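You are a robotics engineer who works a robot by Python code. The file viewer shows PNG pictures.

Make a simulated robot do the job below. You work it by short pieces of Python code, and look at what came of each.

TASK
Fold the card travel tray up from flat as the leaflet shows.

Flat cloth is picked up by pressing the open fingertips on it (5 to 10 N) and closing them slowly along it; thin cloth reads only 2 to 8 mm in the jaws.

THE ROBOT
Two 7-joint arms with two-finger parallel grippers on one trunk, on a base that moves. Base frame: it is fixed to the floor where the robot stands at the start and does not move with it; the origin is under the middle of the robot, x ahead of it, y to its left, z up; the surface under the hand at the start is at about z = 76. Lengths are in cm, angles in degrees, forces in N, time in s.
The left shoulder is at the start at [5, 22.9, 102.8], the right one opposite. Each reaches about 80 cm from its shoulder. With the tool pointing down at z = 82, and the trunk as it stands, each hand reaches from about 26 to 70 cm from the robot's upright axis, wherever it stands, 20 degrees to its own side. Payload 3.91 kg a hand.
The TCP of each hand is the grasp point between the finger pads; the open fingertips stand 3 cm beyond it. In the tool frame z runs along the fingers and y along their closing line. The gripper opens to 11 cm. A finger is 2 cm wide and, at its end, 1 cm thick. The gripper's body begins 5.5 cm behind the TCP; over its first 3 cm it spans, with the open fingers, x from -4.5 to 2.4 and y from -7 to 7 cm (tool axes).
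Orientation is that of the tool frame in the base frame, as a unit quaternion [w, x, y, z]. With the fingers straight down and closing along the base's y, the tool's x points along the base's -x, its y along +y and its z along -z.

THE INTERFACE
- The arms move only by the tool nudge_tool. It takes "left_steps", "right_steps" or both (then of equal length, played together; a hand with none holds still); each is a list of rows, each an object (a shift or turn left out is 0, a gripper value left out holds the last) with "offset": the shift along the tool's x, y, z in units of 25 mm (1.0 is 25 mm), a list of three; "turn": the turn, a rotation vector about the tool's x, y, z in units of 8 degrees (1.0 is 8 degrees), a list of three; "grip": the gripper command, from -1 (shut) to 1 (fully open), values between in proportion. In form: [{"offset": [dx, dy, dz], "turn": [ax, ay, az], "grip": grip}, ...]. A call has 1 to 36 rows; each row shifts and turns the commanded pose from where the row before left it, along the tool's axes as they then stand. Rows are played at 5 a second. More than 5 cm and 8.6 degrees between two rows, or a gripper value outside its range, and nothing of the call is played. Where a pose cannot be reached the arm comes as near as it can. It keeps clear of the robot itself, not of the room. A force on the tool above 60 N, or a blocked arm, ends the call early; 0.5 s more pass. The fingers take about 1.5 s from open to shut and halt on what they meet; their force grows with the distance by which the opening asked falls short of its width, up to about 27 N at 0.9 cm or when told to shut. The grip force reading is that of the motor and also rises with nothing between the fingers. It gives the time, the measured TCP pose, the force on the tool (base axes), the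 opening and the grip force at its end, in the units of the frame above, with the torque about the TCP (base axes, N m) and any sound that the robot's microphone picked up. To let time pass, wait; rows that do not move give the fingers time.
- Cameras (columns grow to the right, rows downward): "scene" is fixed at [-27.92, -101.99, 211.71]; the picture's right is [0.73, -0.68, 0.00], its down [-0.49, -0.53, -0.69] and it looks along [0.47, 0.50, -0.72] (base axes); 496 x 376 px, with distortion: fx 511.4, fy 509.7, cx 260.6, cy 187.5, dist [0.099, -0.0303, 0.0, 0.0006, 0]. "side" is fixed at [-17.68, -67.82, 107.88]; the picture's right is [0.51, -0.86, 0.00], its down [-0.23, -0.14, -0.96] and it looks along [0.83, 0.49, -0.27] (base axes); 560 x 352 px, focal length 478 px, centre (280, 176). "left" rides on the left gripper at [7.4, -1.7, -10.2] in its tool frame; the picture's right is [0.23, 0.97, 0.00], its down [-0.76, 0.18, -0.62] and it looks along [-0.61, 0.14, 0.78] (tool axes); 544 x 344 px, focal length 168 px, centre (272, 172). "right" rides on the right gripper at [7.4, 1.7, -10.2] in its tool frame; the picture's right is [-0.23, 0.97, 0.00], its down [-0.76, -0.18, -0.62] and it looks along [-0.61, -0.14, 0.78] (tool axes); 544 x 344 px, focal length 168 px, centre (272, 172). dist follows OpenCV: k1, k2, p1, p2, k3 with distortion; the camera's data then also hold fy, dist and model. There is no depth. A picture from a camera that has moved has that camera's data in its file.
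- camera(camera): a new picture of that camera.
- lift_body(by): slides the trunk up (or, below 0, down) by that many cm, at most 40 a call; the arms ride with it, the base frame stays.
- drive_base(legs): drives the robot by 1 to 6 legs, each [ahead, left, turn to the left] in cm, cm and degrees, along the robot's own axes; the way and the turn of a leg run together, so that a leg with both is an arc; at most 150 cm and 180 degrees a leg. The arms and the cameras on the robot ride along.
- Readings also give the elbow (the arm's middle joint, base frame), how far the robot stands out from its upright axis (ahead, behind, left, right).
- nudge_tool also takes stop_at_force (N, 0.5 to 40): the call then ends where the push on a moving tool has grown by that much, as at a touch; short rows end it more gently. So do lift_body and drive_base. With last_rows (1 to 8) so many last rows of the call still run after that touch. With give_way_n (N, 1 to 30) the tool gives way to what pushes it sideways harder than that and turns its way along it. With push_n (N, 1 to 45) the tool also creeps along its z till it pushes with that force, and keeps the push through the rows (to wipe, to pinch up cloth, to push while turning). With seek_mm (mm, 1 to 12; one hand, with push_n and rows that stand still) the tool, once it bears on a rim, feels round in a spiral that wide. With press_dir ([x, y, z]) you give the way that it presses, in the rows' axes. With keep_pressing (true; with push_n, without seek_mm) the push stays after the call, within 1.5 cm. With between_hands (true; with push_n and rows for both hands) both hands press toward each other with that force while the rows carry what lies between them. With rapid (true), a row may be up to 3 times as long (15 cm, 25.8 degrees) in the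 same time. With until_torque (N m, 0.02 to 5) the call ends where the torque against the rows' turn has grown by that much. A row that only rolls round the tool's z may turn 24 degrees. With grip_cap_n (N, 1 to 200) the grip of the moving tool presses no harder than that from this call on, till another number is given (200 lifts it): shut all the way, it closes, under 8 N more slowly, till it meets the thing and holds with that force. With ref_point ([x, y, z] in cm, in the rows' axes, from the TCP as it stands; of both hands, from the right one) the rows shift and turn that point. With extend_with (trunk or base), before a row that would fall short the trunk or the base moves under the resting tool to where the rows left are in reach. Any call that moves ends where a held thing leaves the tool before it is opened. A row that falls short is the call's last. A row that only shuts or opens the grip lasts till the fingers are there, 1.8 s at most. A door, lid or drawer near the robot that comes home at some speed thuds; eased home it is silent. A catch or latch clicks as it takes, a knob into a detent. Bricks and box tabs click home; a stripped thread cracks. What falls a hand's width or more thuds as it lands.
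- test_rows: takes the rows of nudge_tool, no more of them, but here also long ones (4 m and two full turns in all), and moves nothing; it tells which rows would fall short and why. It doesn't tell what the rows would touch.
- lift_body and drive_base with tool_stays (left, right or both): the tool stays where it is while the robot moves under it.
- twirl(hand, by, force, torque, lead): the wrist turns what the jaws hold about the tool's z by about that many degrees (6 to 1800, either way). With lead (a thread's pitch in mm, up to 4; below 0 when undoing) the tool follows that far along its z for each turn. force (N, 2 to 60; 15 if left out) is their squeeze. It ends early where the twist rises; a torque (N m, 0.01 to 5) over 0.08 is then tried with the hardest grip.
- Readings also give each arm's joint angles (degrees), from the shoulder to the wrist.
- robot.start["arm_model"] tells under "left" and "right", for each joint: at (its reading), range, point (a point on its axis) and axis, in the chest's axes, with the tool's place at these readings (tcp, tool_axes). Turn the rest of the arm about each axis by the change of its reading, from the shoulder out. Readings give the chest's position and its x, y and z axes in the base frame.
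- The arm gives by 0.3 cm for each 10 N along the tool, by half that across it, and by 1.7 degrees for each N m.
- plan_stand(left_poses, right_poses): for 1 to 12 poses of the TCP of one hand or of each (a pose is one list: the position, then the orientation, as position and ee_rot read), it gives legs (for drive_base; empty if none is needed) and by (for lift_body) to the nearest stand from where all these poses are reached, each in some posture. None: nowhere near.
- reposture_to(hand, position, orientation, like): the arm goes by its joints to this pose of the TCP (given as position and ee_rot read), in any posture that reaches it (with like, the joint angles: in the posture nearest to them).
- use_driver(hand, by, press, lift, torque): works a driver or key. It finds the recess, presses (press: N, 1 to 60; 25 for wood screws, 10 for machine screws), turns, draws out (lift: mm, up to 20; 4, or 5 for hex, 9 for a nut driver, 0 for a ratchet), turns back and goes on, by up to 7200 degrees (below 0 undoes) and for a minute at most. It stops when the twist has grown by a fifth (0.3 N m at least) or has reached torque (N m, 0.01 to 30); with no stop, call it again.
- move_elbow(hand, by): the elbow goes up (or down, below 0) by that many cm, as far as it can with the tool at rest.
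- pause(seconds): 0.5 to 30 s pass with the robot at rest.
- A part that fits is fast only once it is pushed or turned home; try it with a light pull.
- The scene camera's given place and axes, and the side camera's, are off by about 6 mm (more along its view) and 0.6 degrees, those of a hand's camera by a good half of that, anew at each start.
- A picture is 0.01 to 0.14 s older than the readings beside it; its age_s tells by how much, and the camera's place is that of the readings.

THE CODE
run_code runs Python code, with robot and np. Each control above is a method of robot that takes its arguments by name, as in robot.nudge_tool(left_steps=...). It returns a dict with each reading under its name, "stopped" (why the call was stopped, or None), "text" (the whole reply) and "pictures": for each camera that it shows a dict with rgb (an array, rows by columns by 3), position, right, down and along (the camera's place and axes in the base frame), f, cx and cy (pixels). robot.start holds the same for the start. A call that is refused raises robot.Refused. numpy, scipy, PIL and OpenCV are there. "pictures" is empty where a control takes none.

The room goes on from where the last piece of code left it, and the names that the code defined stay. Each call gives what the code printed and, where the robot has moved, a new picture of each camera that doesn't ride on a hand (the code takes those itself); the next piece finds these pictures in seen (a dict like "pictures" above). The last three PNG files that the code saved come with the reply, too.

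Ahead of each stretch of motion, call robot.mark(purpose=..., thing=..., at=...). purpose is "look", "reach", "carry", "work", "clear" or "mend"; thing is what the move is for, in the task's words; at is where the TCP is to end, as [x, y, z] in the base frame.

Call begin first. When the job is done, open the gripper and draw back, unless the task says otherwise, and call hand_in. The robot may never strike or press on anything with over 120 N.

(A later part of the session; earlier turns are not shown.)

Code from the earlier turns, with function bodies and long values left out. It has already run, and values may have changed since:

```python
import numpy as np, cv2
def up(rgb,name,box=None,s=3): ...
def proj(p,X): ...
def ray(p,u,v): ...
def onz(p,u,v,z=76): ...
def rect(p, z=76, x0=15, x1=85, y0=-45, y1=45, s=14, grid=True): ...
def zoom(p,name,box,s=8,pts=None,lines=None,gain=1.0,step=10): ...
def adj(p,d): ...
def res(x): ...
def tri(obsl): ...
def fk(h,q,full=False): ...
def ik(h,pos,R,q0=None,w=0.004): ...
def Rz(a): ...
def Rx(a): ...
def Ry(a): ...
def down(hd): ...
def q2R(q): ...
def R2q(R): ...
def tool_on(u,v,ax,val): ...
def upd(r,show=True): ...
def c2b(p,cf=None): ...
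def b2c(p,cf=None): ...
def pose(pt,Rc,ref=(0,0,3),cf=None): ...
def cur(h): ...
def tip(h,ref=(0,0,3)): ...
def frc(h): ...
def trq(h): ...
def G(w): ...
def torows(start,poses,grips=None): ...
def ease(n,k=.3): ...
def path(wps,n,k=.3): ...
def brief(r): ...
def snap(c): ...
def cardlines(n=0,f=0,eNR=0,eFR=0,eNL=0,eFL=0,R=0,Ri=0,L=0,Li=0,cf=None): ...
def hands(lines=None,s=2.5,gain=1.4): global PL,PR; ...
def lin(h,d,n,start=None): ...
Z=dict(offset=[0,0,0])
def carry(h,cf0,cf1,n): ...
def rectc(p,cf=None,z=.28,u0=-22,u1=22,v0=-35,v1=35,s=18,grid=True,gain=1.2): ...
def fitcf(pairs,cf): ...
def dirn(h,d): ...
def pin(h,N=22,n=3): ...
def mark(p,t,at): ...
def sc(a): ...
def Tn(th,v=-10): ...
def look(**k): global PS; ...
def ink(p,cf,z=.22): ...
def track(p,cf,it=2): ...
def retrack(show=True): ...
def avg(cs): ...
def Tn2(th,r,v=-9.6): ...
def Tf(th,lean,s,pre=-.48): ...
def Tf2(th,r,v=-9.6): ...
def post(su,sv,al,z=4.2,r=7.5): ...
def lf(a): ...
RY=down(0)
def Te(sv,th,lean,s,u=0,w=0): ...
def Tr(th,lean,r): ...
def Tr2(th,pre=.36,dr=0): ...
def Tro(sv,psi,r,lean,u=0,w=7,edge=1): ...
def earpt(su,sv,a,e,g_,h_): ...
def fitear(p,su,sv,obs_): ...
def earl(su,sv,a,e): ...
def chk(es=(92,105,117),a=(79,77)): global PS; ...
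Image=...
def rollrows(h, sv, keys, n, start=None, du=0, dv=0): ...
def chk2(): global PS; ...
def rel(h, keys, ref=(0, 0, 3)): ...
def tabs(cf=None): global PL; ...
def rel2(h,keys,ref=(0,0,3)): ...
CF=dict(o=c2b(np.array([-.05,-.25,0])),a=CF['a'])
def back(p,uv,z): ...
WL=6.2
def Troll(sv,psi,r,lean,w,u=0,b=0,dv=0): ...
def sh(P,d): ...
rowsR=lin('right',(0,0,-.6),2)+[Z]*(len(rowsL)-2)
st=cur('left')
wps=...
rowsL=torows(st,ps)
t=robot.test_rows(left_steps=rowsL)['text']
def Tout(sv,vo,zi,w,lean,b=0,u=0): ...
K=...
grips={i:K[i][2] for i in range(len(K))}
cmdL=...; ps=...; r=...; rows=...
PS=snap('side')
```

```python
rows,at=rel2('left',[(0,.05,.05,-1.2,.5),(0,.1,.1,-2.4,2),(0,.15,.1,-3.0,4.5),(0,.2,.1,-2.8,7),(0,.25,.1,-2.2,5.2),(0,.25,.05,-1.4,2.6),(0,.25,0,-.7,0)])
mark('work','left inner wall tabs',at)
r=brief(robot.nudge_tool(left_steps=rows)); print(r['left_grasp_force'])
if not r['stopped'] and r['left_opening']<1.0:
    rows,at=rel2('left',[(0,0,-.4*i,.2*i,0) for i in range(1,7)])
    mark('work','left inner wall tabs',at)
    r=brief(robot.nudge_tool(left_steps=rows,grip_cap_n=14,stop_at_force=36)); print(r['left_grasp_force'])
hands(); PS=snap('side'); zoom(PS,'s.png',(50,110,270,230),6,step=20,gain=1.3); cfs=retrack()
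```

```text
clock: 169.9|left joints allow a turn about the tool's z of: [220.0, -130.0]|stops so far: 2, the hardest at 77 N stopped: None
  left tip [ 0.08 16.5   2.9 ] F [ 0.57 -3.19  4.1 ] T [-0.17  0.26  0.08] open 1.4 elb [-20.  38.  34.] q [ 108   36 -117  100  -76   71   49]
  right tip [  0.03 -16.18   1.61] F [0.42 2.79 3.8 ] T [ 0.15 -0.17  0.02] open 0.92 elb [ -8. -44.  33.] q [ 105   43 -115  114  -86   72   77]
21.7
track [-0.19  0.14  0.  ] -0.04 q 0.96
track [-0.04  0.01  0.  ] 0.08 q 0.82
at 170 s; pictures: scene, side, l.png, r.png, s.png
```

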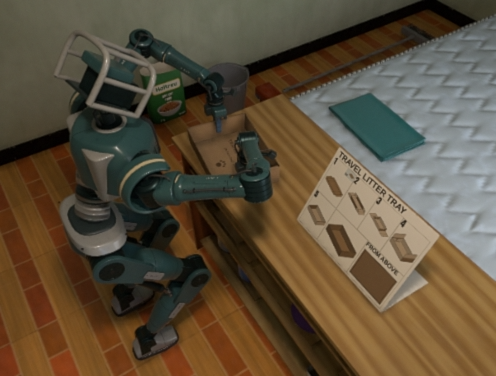

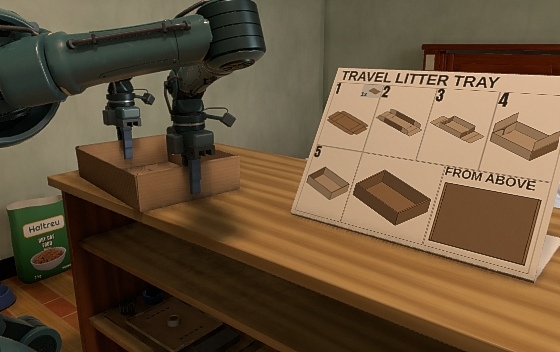

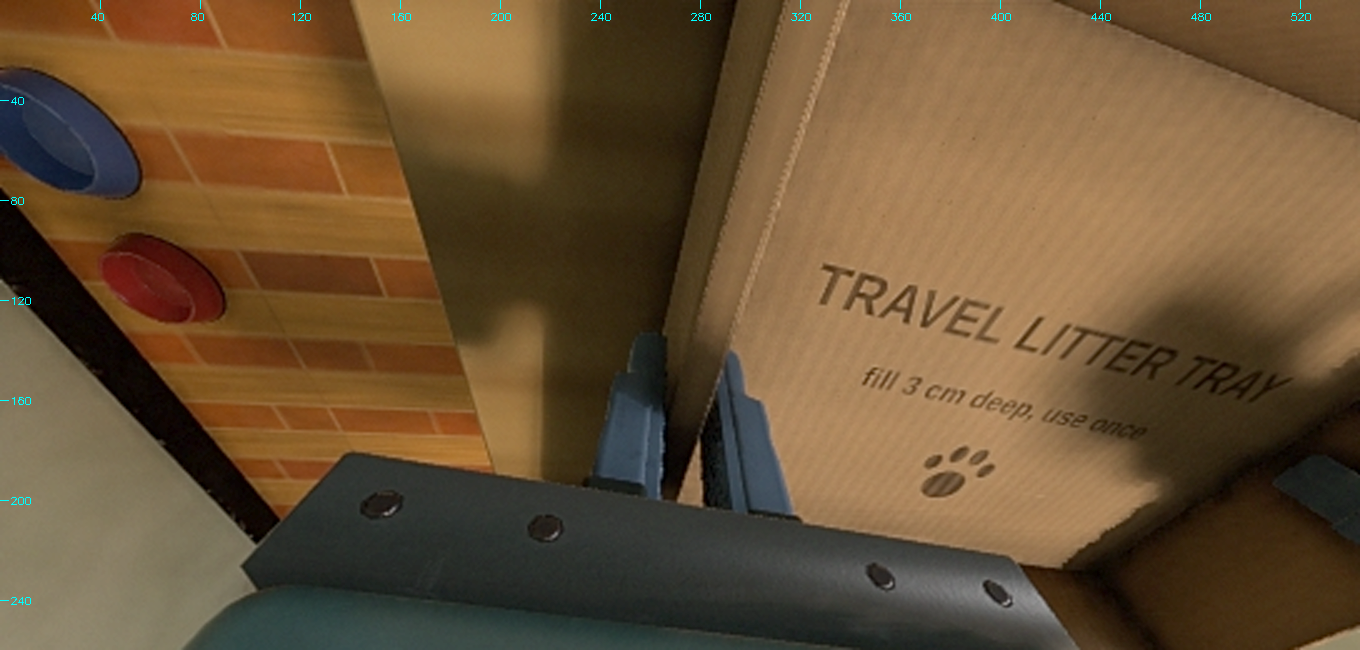

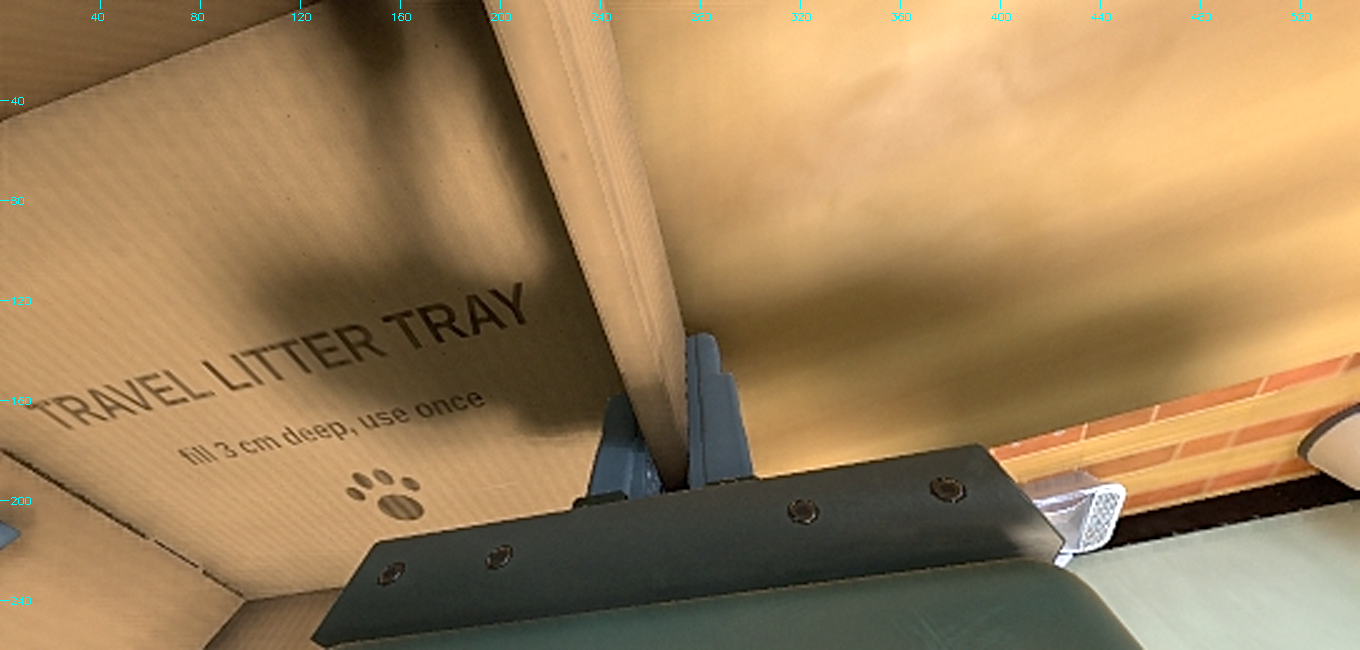

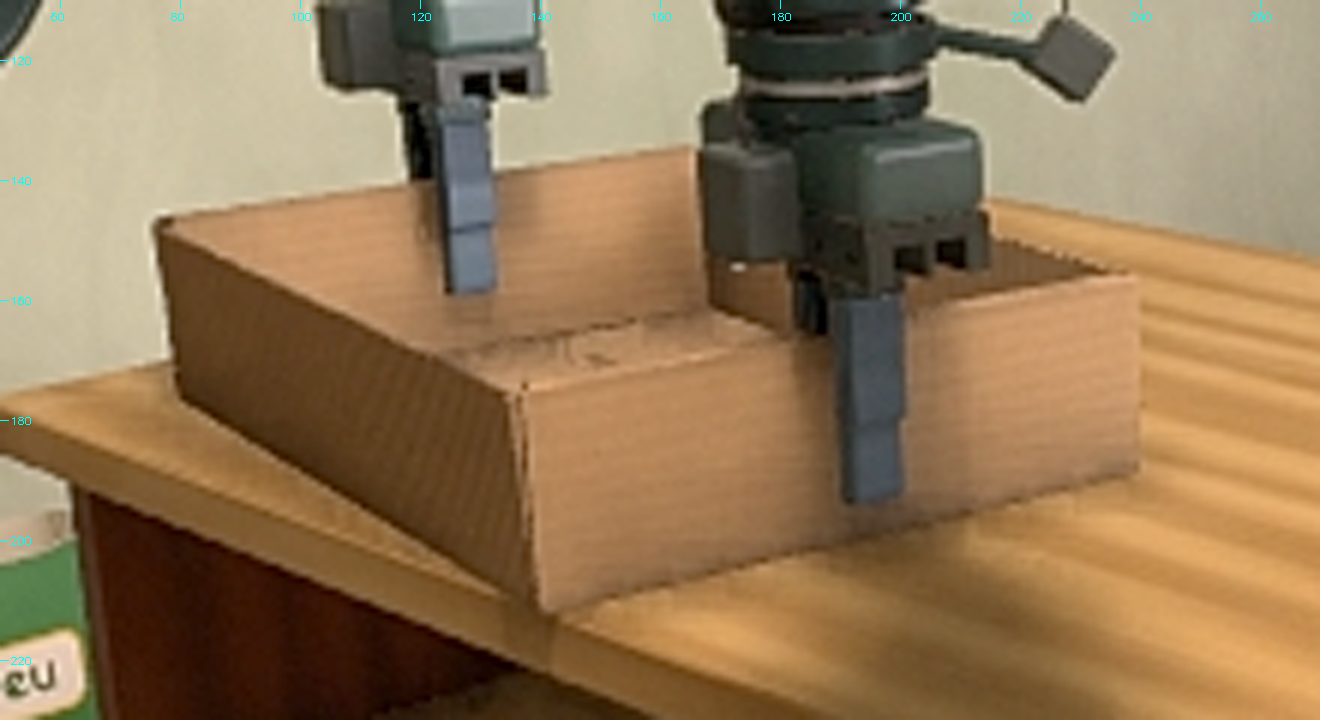

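```python
rows,at=rel2('left',[(0,.15,.15,-1.0,-1),(0,.3,.25,-1.9,-3),(0,.45,.28,-2.2,-5.8),(0,.5,.28,-2.0,-8),(0,.45,.25,-1.5,-6),(0,.35,.2,-.8,-3),(0,.25,.15,0,0)])
rows[0]['grip']=-1.0
mark('work','left inner wall tabs',at)
r=brief(robot.nudge_tool(left_steps=rows,grip_cap_n=200)); print(r['left_grasp_force'])
if not r['stopped'] and r['left_opening']<1.0:
    rows,at=rel2('left',[(0,0,-.4*i,.2*i,0) for i in range(1,7)])
    mark('work','left inner wall tabs',at)
    r=brief(robot.nudge_tool(left_steps=rows,grip_cap_n=14,stop_at_force=36)); print(r['left_grasp_force'])
hands(); PS=snap('side'); zoom(PS,'s.png',(50,110,270,230),6,step=20,gain=1.3); cfs=retrack()
```

```text
clock: 172.2|left joints allow a turn about the tool's z of: [220.0, -130.0]|stops so far: 2, the hardest at 77 N stopped: None
  left tip [ 0.06 16.8   3.05] F [-0.15 -3.86  1.9 ] T [ 0.48 -0.52 -0.01] open 0.85 elb [-20.  38.  35.] q [ 109   36 -119  101  -78   70   50]
  right tip [ -0.1  -16.16   1.62] F [0.63 6.46 4.5 ] T [ 0.1  -0.3  -0.05] open 0.92 elb [ -8. -44.  32.] q [ 105   42 -115  114  -85   72   77]
26.7
clock: 174.3|left joints allow a turn about the tool's z of: [220.0, -130.0]|heard: click, click|stops so far: 2, the hardest at 77 N|stopped in row 6 (left hand): the force on the tool changed by as much as was asked; the commanded pose now lies on the row's line, as far along as the tool got stopped: stopped in row 6 (left hand): the force on the tool changed by as much as was asked; the commanded pose now lies on the row's line, as far along as the tool got
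  left tip [ 0.11 16.89  2.33] F [ 0.31  0.32 -1.3 ] T [ 0.21 -0.12  0.05] open 0.92 elb [-20.  37.  34.] q [ 108   35 -119  100  -79   70   50]
  right tip [  0.23 -16.14   1.62] F [-0.38  0.19  1.8 ] T [ 0.1  -0.06  0.04] open 0.92 elb [ -8. -44.  33.] q [ 105   43 -115  114  -86   72   77]
15.8
track [-0.04  0.08  0.  ] 0.12 q 0.92
track [-0.1   0.42  0.  ] 0.06 q 0.84
at 174 s; pictures: scene, side, l.png, r.png, s.png
```

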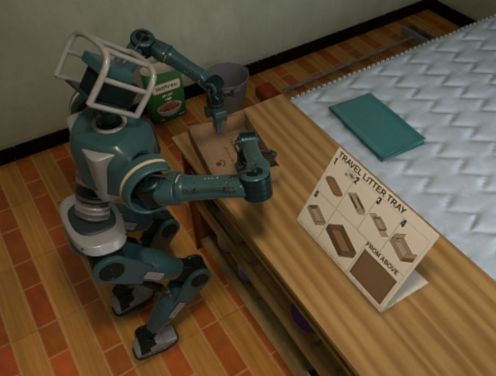

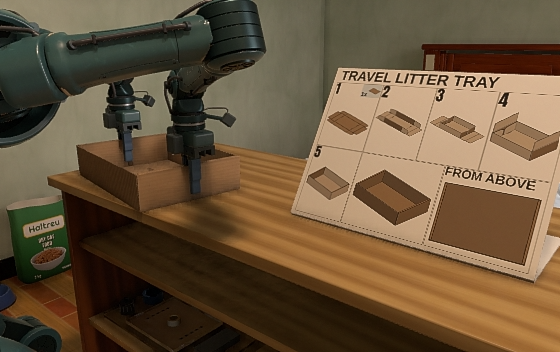

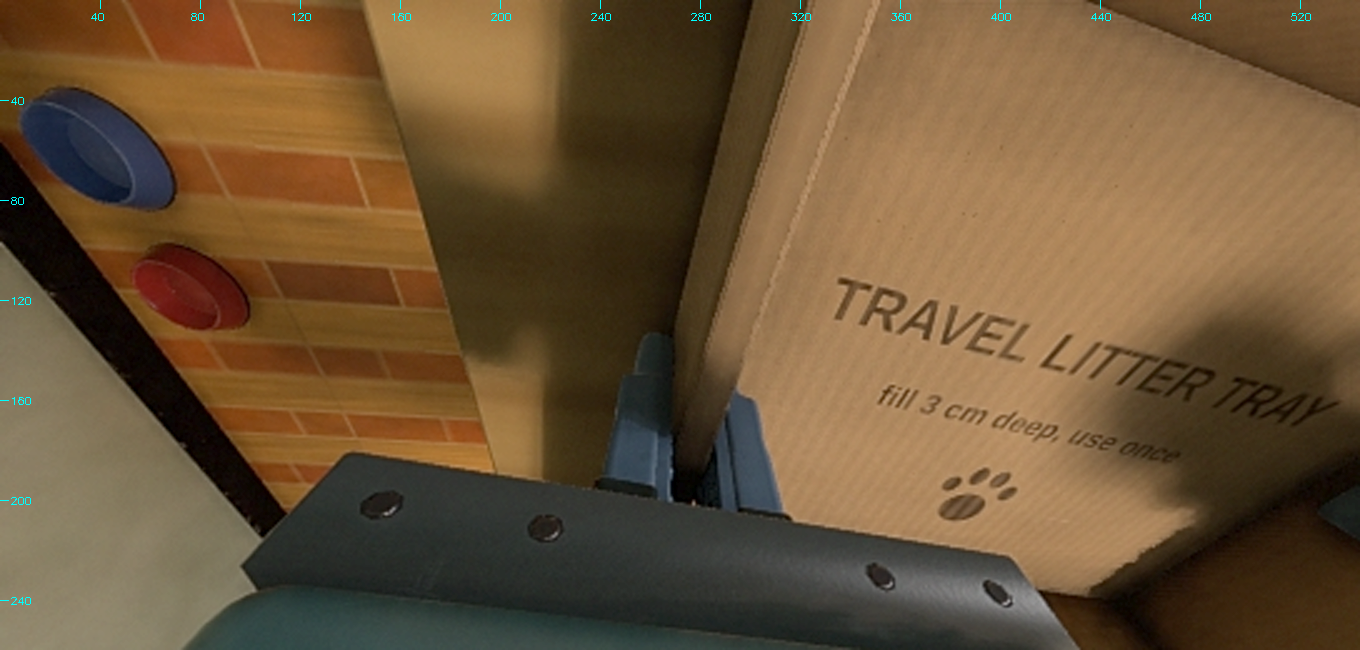

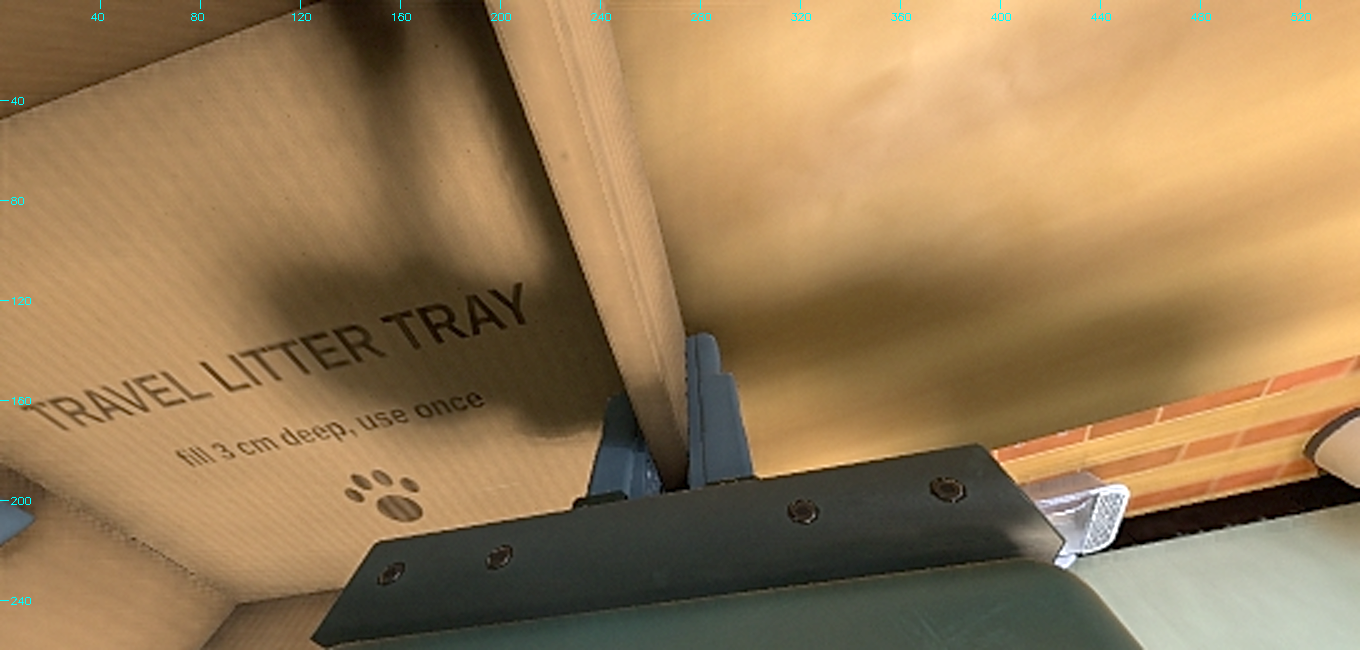

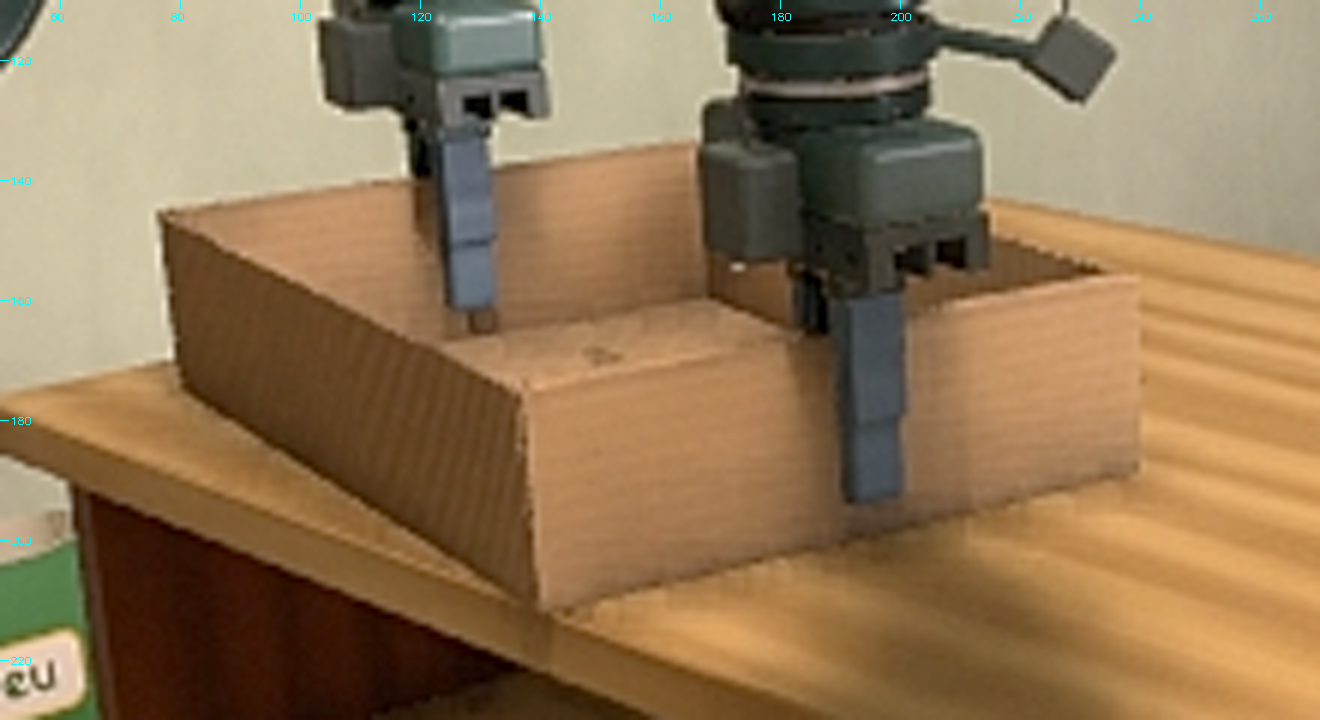

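```python
o0=c2b(np.array([0,.3,0])); o1=np.array([65.7,8.0,76.]); da=-3.0
n=9; t=np.arange(1,n+1)/n; s=np.clip((t-.05)/.85,0,1); s=s*s*(3-2*s)
rws={}; ends={}
for h,dz in(('left',-.5),('right',0)):
    p,R=cur(h); ps=[]
    for ti,si in zip(t,s):
        A=Rz(da*si); ps.append((o0+(o1-o0)*si+A@(p-o0)+np.array([0,0,1.1*np.sin(np.pi*ti)**.8*(ti<1)+dz*min(1,ti*3)]),A@R))
    rws[h]=torows((p,R),ps); ends[h]=ps[-1][0]
tx=robot.test_rows(left_steps=rws['left'],right_steps=rws['right'])['text']; print(tx)
if tx.startswith('every row'):
    mark('carry','card travel tray',ends['right'])
    r=brief(robot.nudge_tool(left_steps=rws['left'],right_steps=rws['right']))
    CF=dict(o=o1,a=CF['a']+da)
    if not r['stopped']:
        mark('clear','card travel tray',ends['right'])
        r=brief(robot.nudge_tool(left_steps=[dict(grip=G(4.5))],right_steps=[dict(grip=G(4.5))]))
    hands(); PS=snap('side'); zoom(PS,'s.png',(60,100,290,220),6,step=20,gain=1.3); cfs=retrack()
```

```text
every row is in reach
clock: 176.4|left joints allow a turn about the tool's z of: [210.0, -140.0]|right joints allow a turn about the tool's z of: [100.0, -240.0]|stops so far: 2, the hardest at 77 N stopped: None
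  left tip [ 8.25 16.02  1.98] F [-0.4  -0.98  2.4 ] T [-0.   -0.33  0.01] open 0.92 elb [-15.  33.  32.] q [ 102   24 -115   77  -74   73   36]
  right tip [  6.5  -17.     1.64] F [0.74 2.16 0.8 ] T [ 0.21 -0.11  0.03] open 0.92 elb [ -8. -42.  32.] q [ 103   40 -113   99  -83   74   68]
clock: 177.1|left joints allow a turn about the tool's z of: [210.0, -140.0]|right joints allow a turn about the tool's z of: [100.0, -240.0]|stops so far: 2, the hardest at 77 N stopped: None
  left tip [ 0.1  16.79  1.76] F [ 0.29  0.87 -0.1 ] T [ 0.    0.   -0.01] open 4.52 elb [-25.  32.  32.] q [ 102   24 -115   77  -74   73   36]
  right tip [  0.25 -16.43   1.47] F [ 0.3  -0.74  0.4 ] T [-0.01  0.05  0.02] open 4.51 elb [-13. -42.  32.] q [ 103   40 -113   99  -83   74   68]
track [-0.11  0.08  0.  ] 0.22 q 0.94
track [-0.05 -0.03  0.  ] 0.19 q 0.81
at 177 s; pictures: scene, side, l.png, r.png, s.png
```

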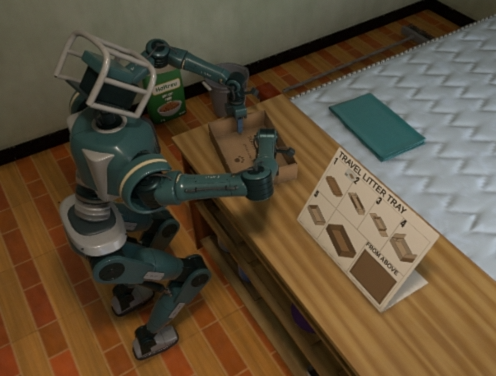

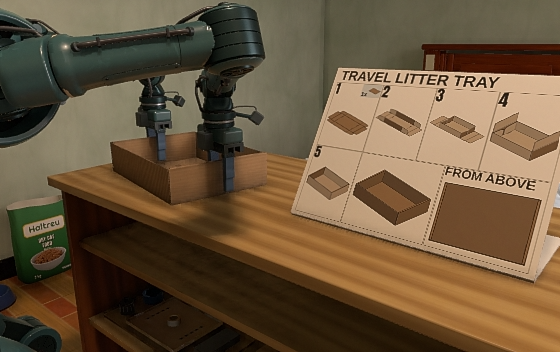

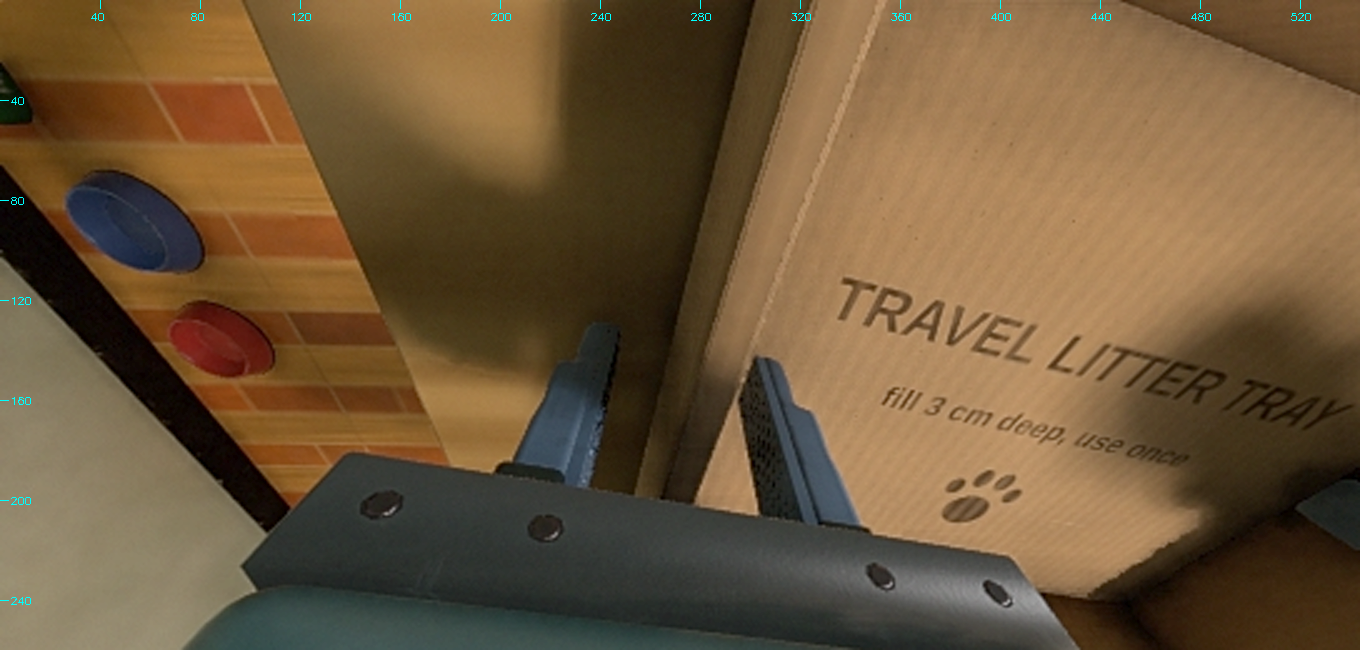

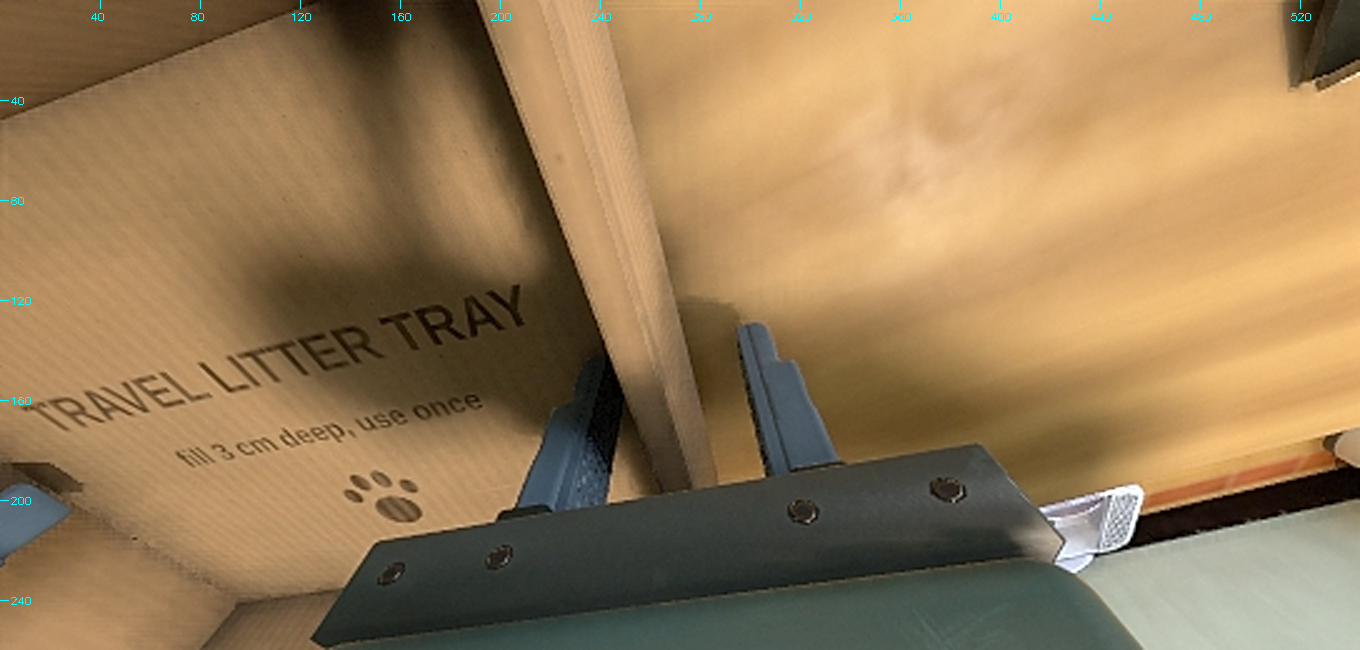

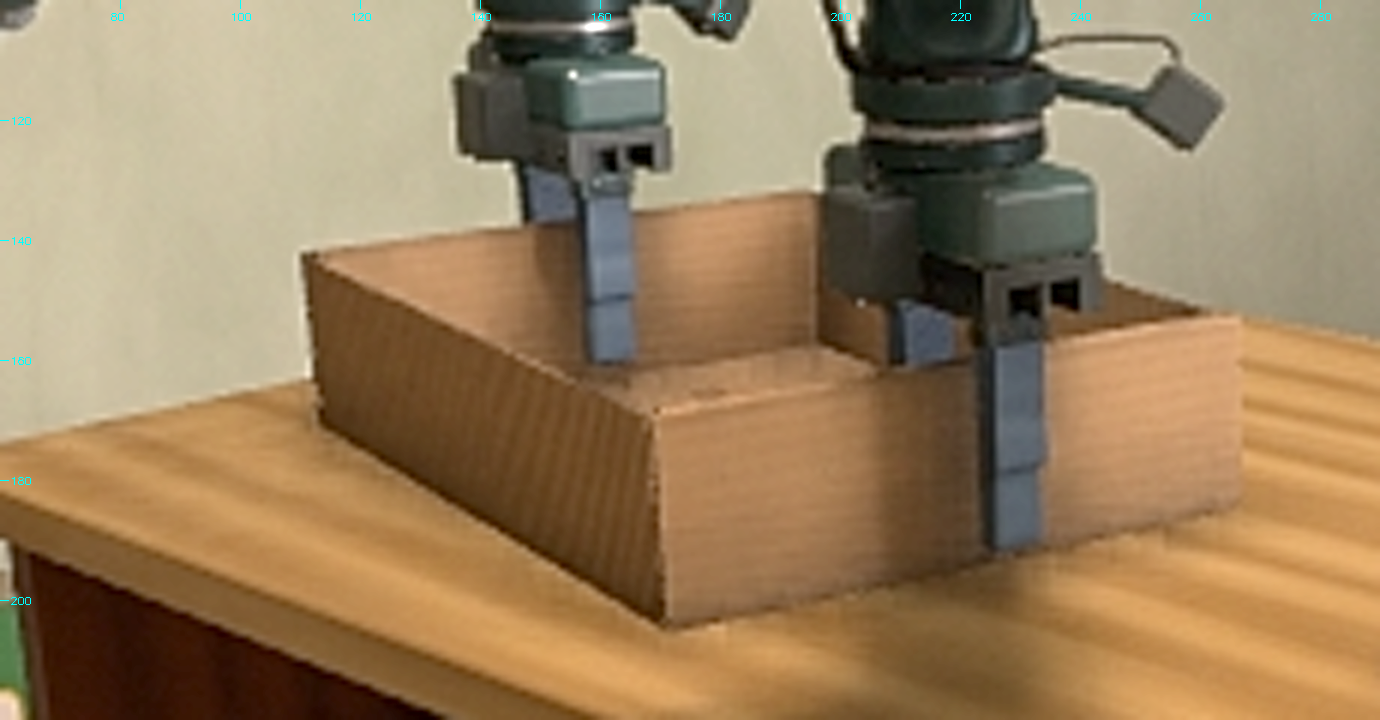

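```python
rws={}
for h in('left','right'):
    P=cur(h); ps=path([P,sh(P,(-.6,0,8)),sh(P,(-4,0,15.5)),sh(P,(-10,0,21))],10); rws[h]=torows(P,ps,{4:11}); ends[h]=ps[-1][0]
tx=robot.test_rows(left_steps=rws['left'],right_steps=rws['right'])['text']; print(tx)
if tx.startswith('every row'):
    mark('clear','card travel tray',ends['right'])
    r=brief(robot.nudge_tool(left_steps=rws['left'],right_steps=rws['right']))
    hands(); PS=snap('side'); zoom(PS,'s.png',(80,100,310,220),6,step=20,gain=1.3)
```

```text
every row is in reach
clock: 179.7|left joints allow a turn about the tool's z of: [220.0, -150.0]|right joints allow a turn about the tool's z of: [110.0, -260.0]|stops so far: 2, the hardest at 77 N stopped: None
  left tip [-9.94 16.85 22.76] F [-0.31 -0.56 -1.3 ] T [-0.04 -0.01 -0.01] open 10.95 elb [-33.  36.  42.] q [ 126   36 -107   96  -61   94   44]
  right tip [ -9.75 -16.36  22.52] F [ 0.22 -0.56 -0.1 ] T [-0.01  0.01  0.  ] open 10.98 elb [-18. -45.  41.] q [ 126   44 -100  112  -60   95   78]
at 180 s; pictures: scene, side, l.png, r.png, s.png
```

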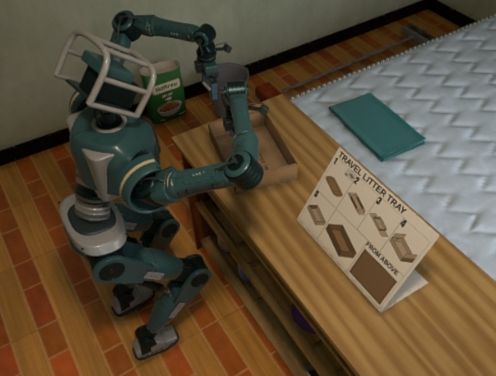

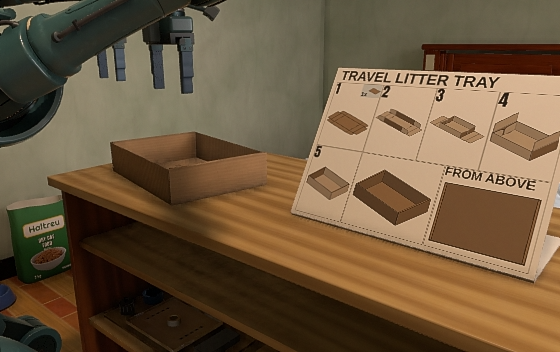

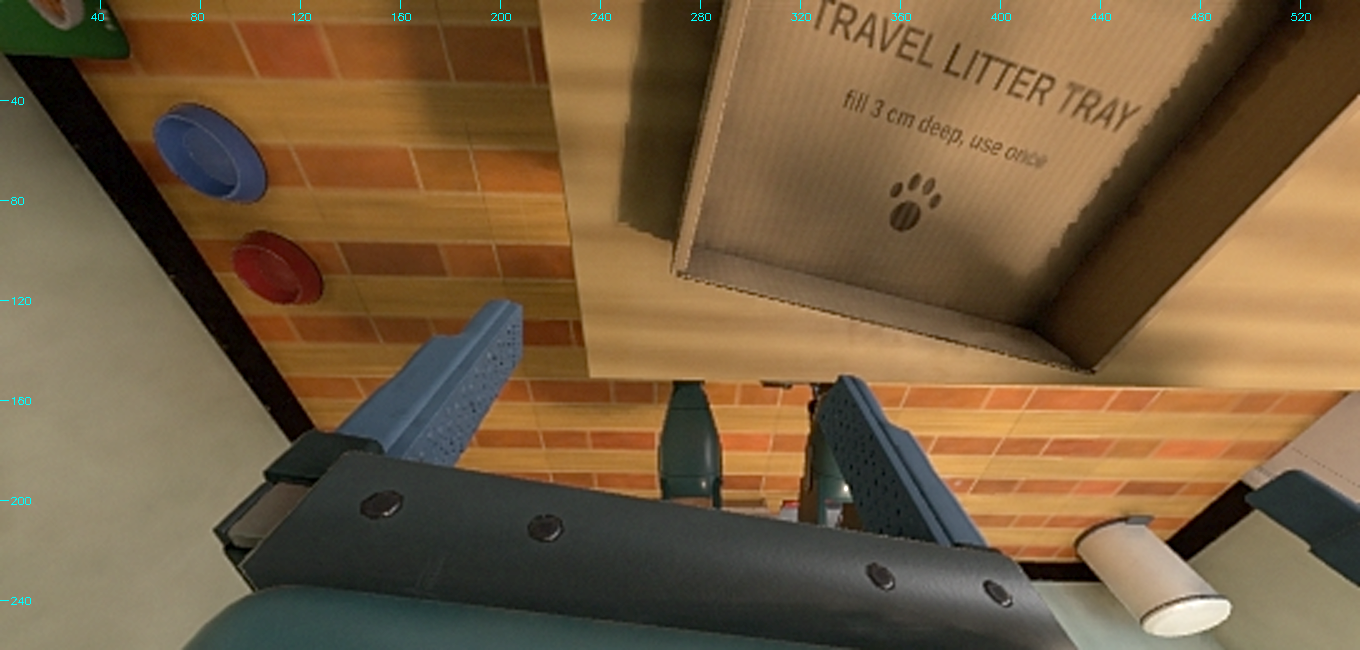

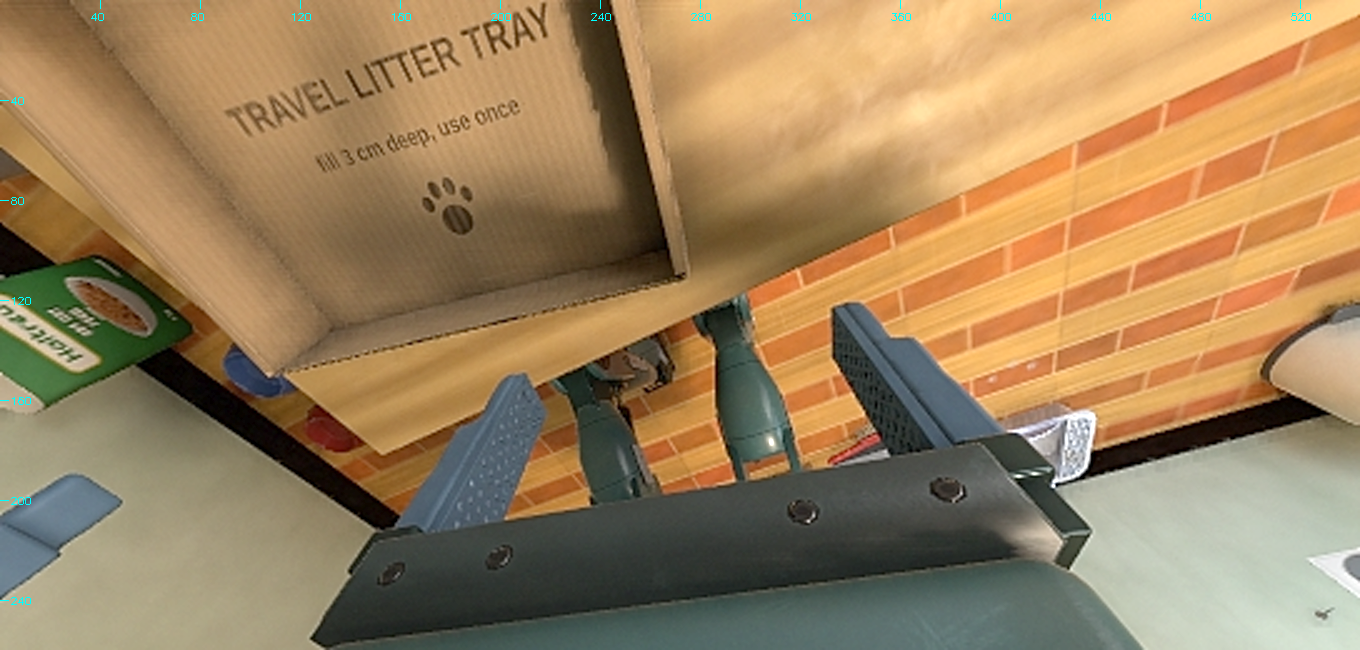

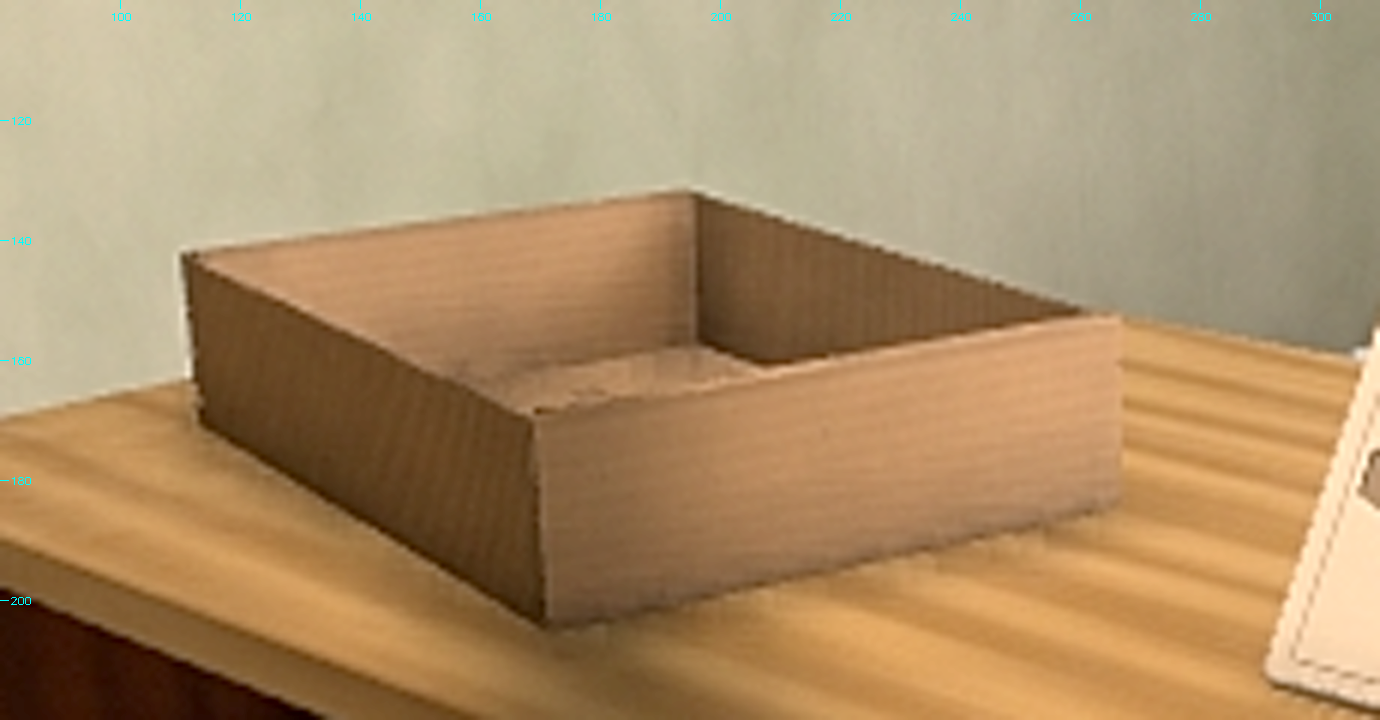

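```python
r=robot.pause(seconds=2); print([l for l in r['text'].split('\n') if l.startswith(('clock','heard','stops'))])
for c in('side','scene'):
    a=np.asarray(robot.start['pictures'][c]['rgb']).astype('uint8'); b=np.asarray(snap(c)['rgb']).astype('uint8')
    im=Image.fromarray(np.hstack([a,b])); im.resize((int(im.width*1.4),int(im.height*1.4)),Image.LANCZOS).save(f'cmp_{c}.png')
```

```text
['clock: 181.7', 'stops so far: 2, the hardest at 77 N']
at 182 s; pictures: scene, side, cmp_side.png, cmp_scene.png
```

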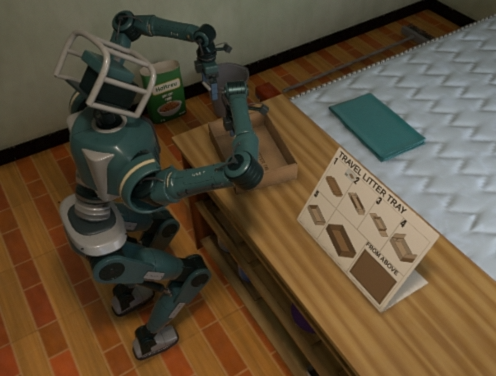

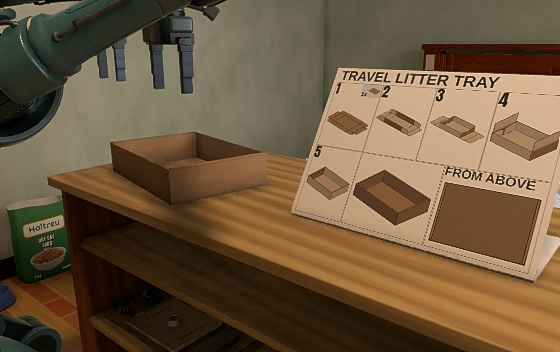

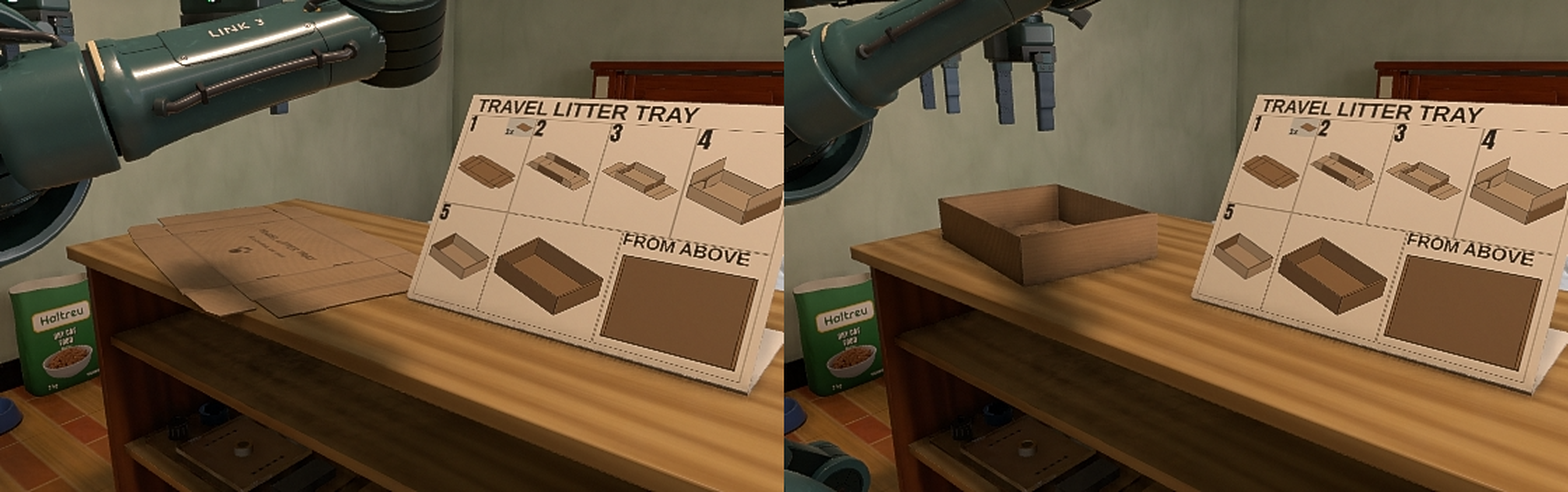

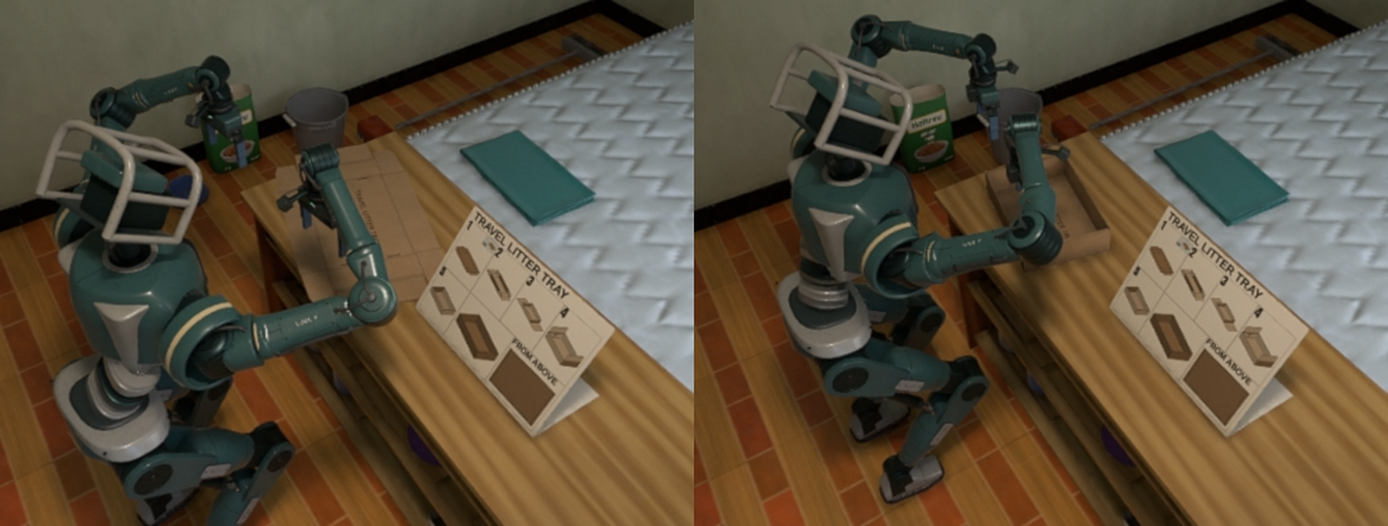

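Request:
hand_in()

```text
Handed in.
```

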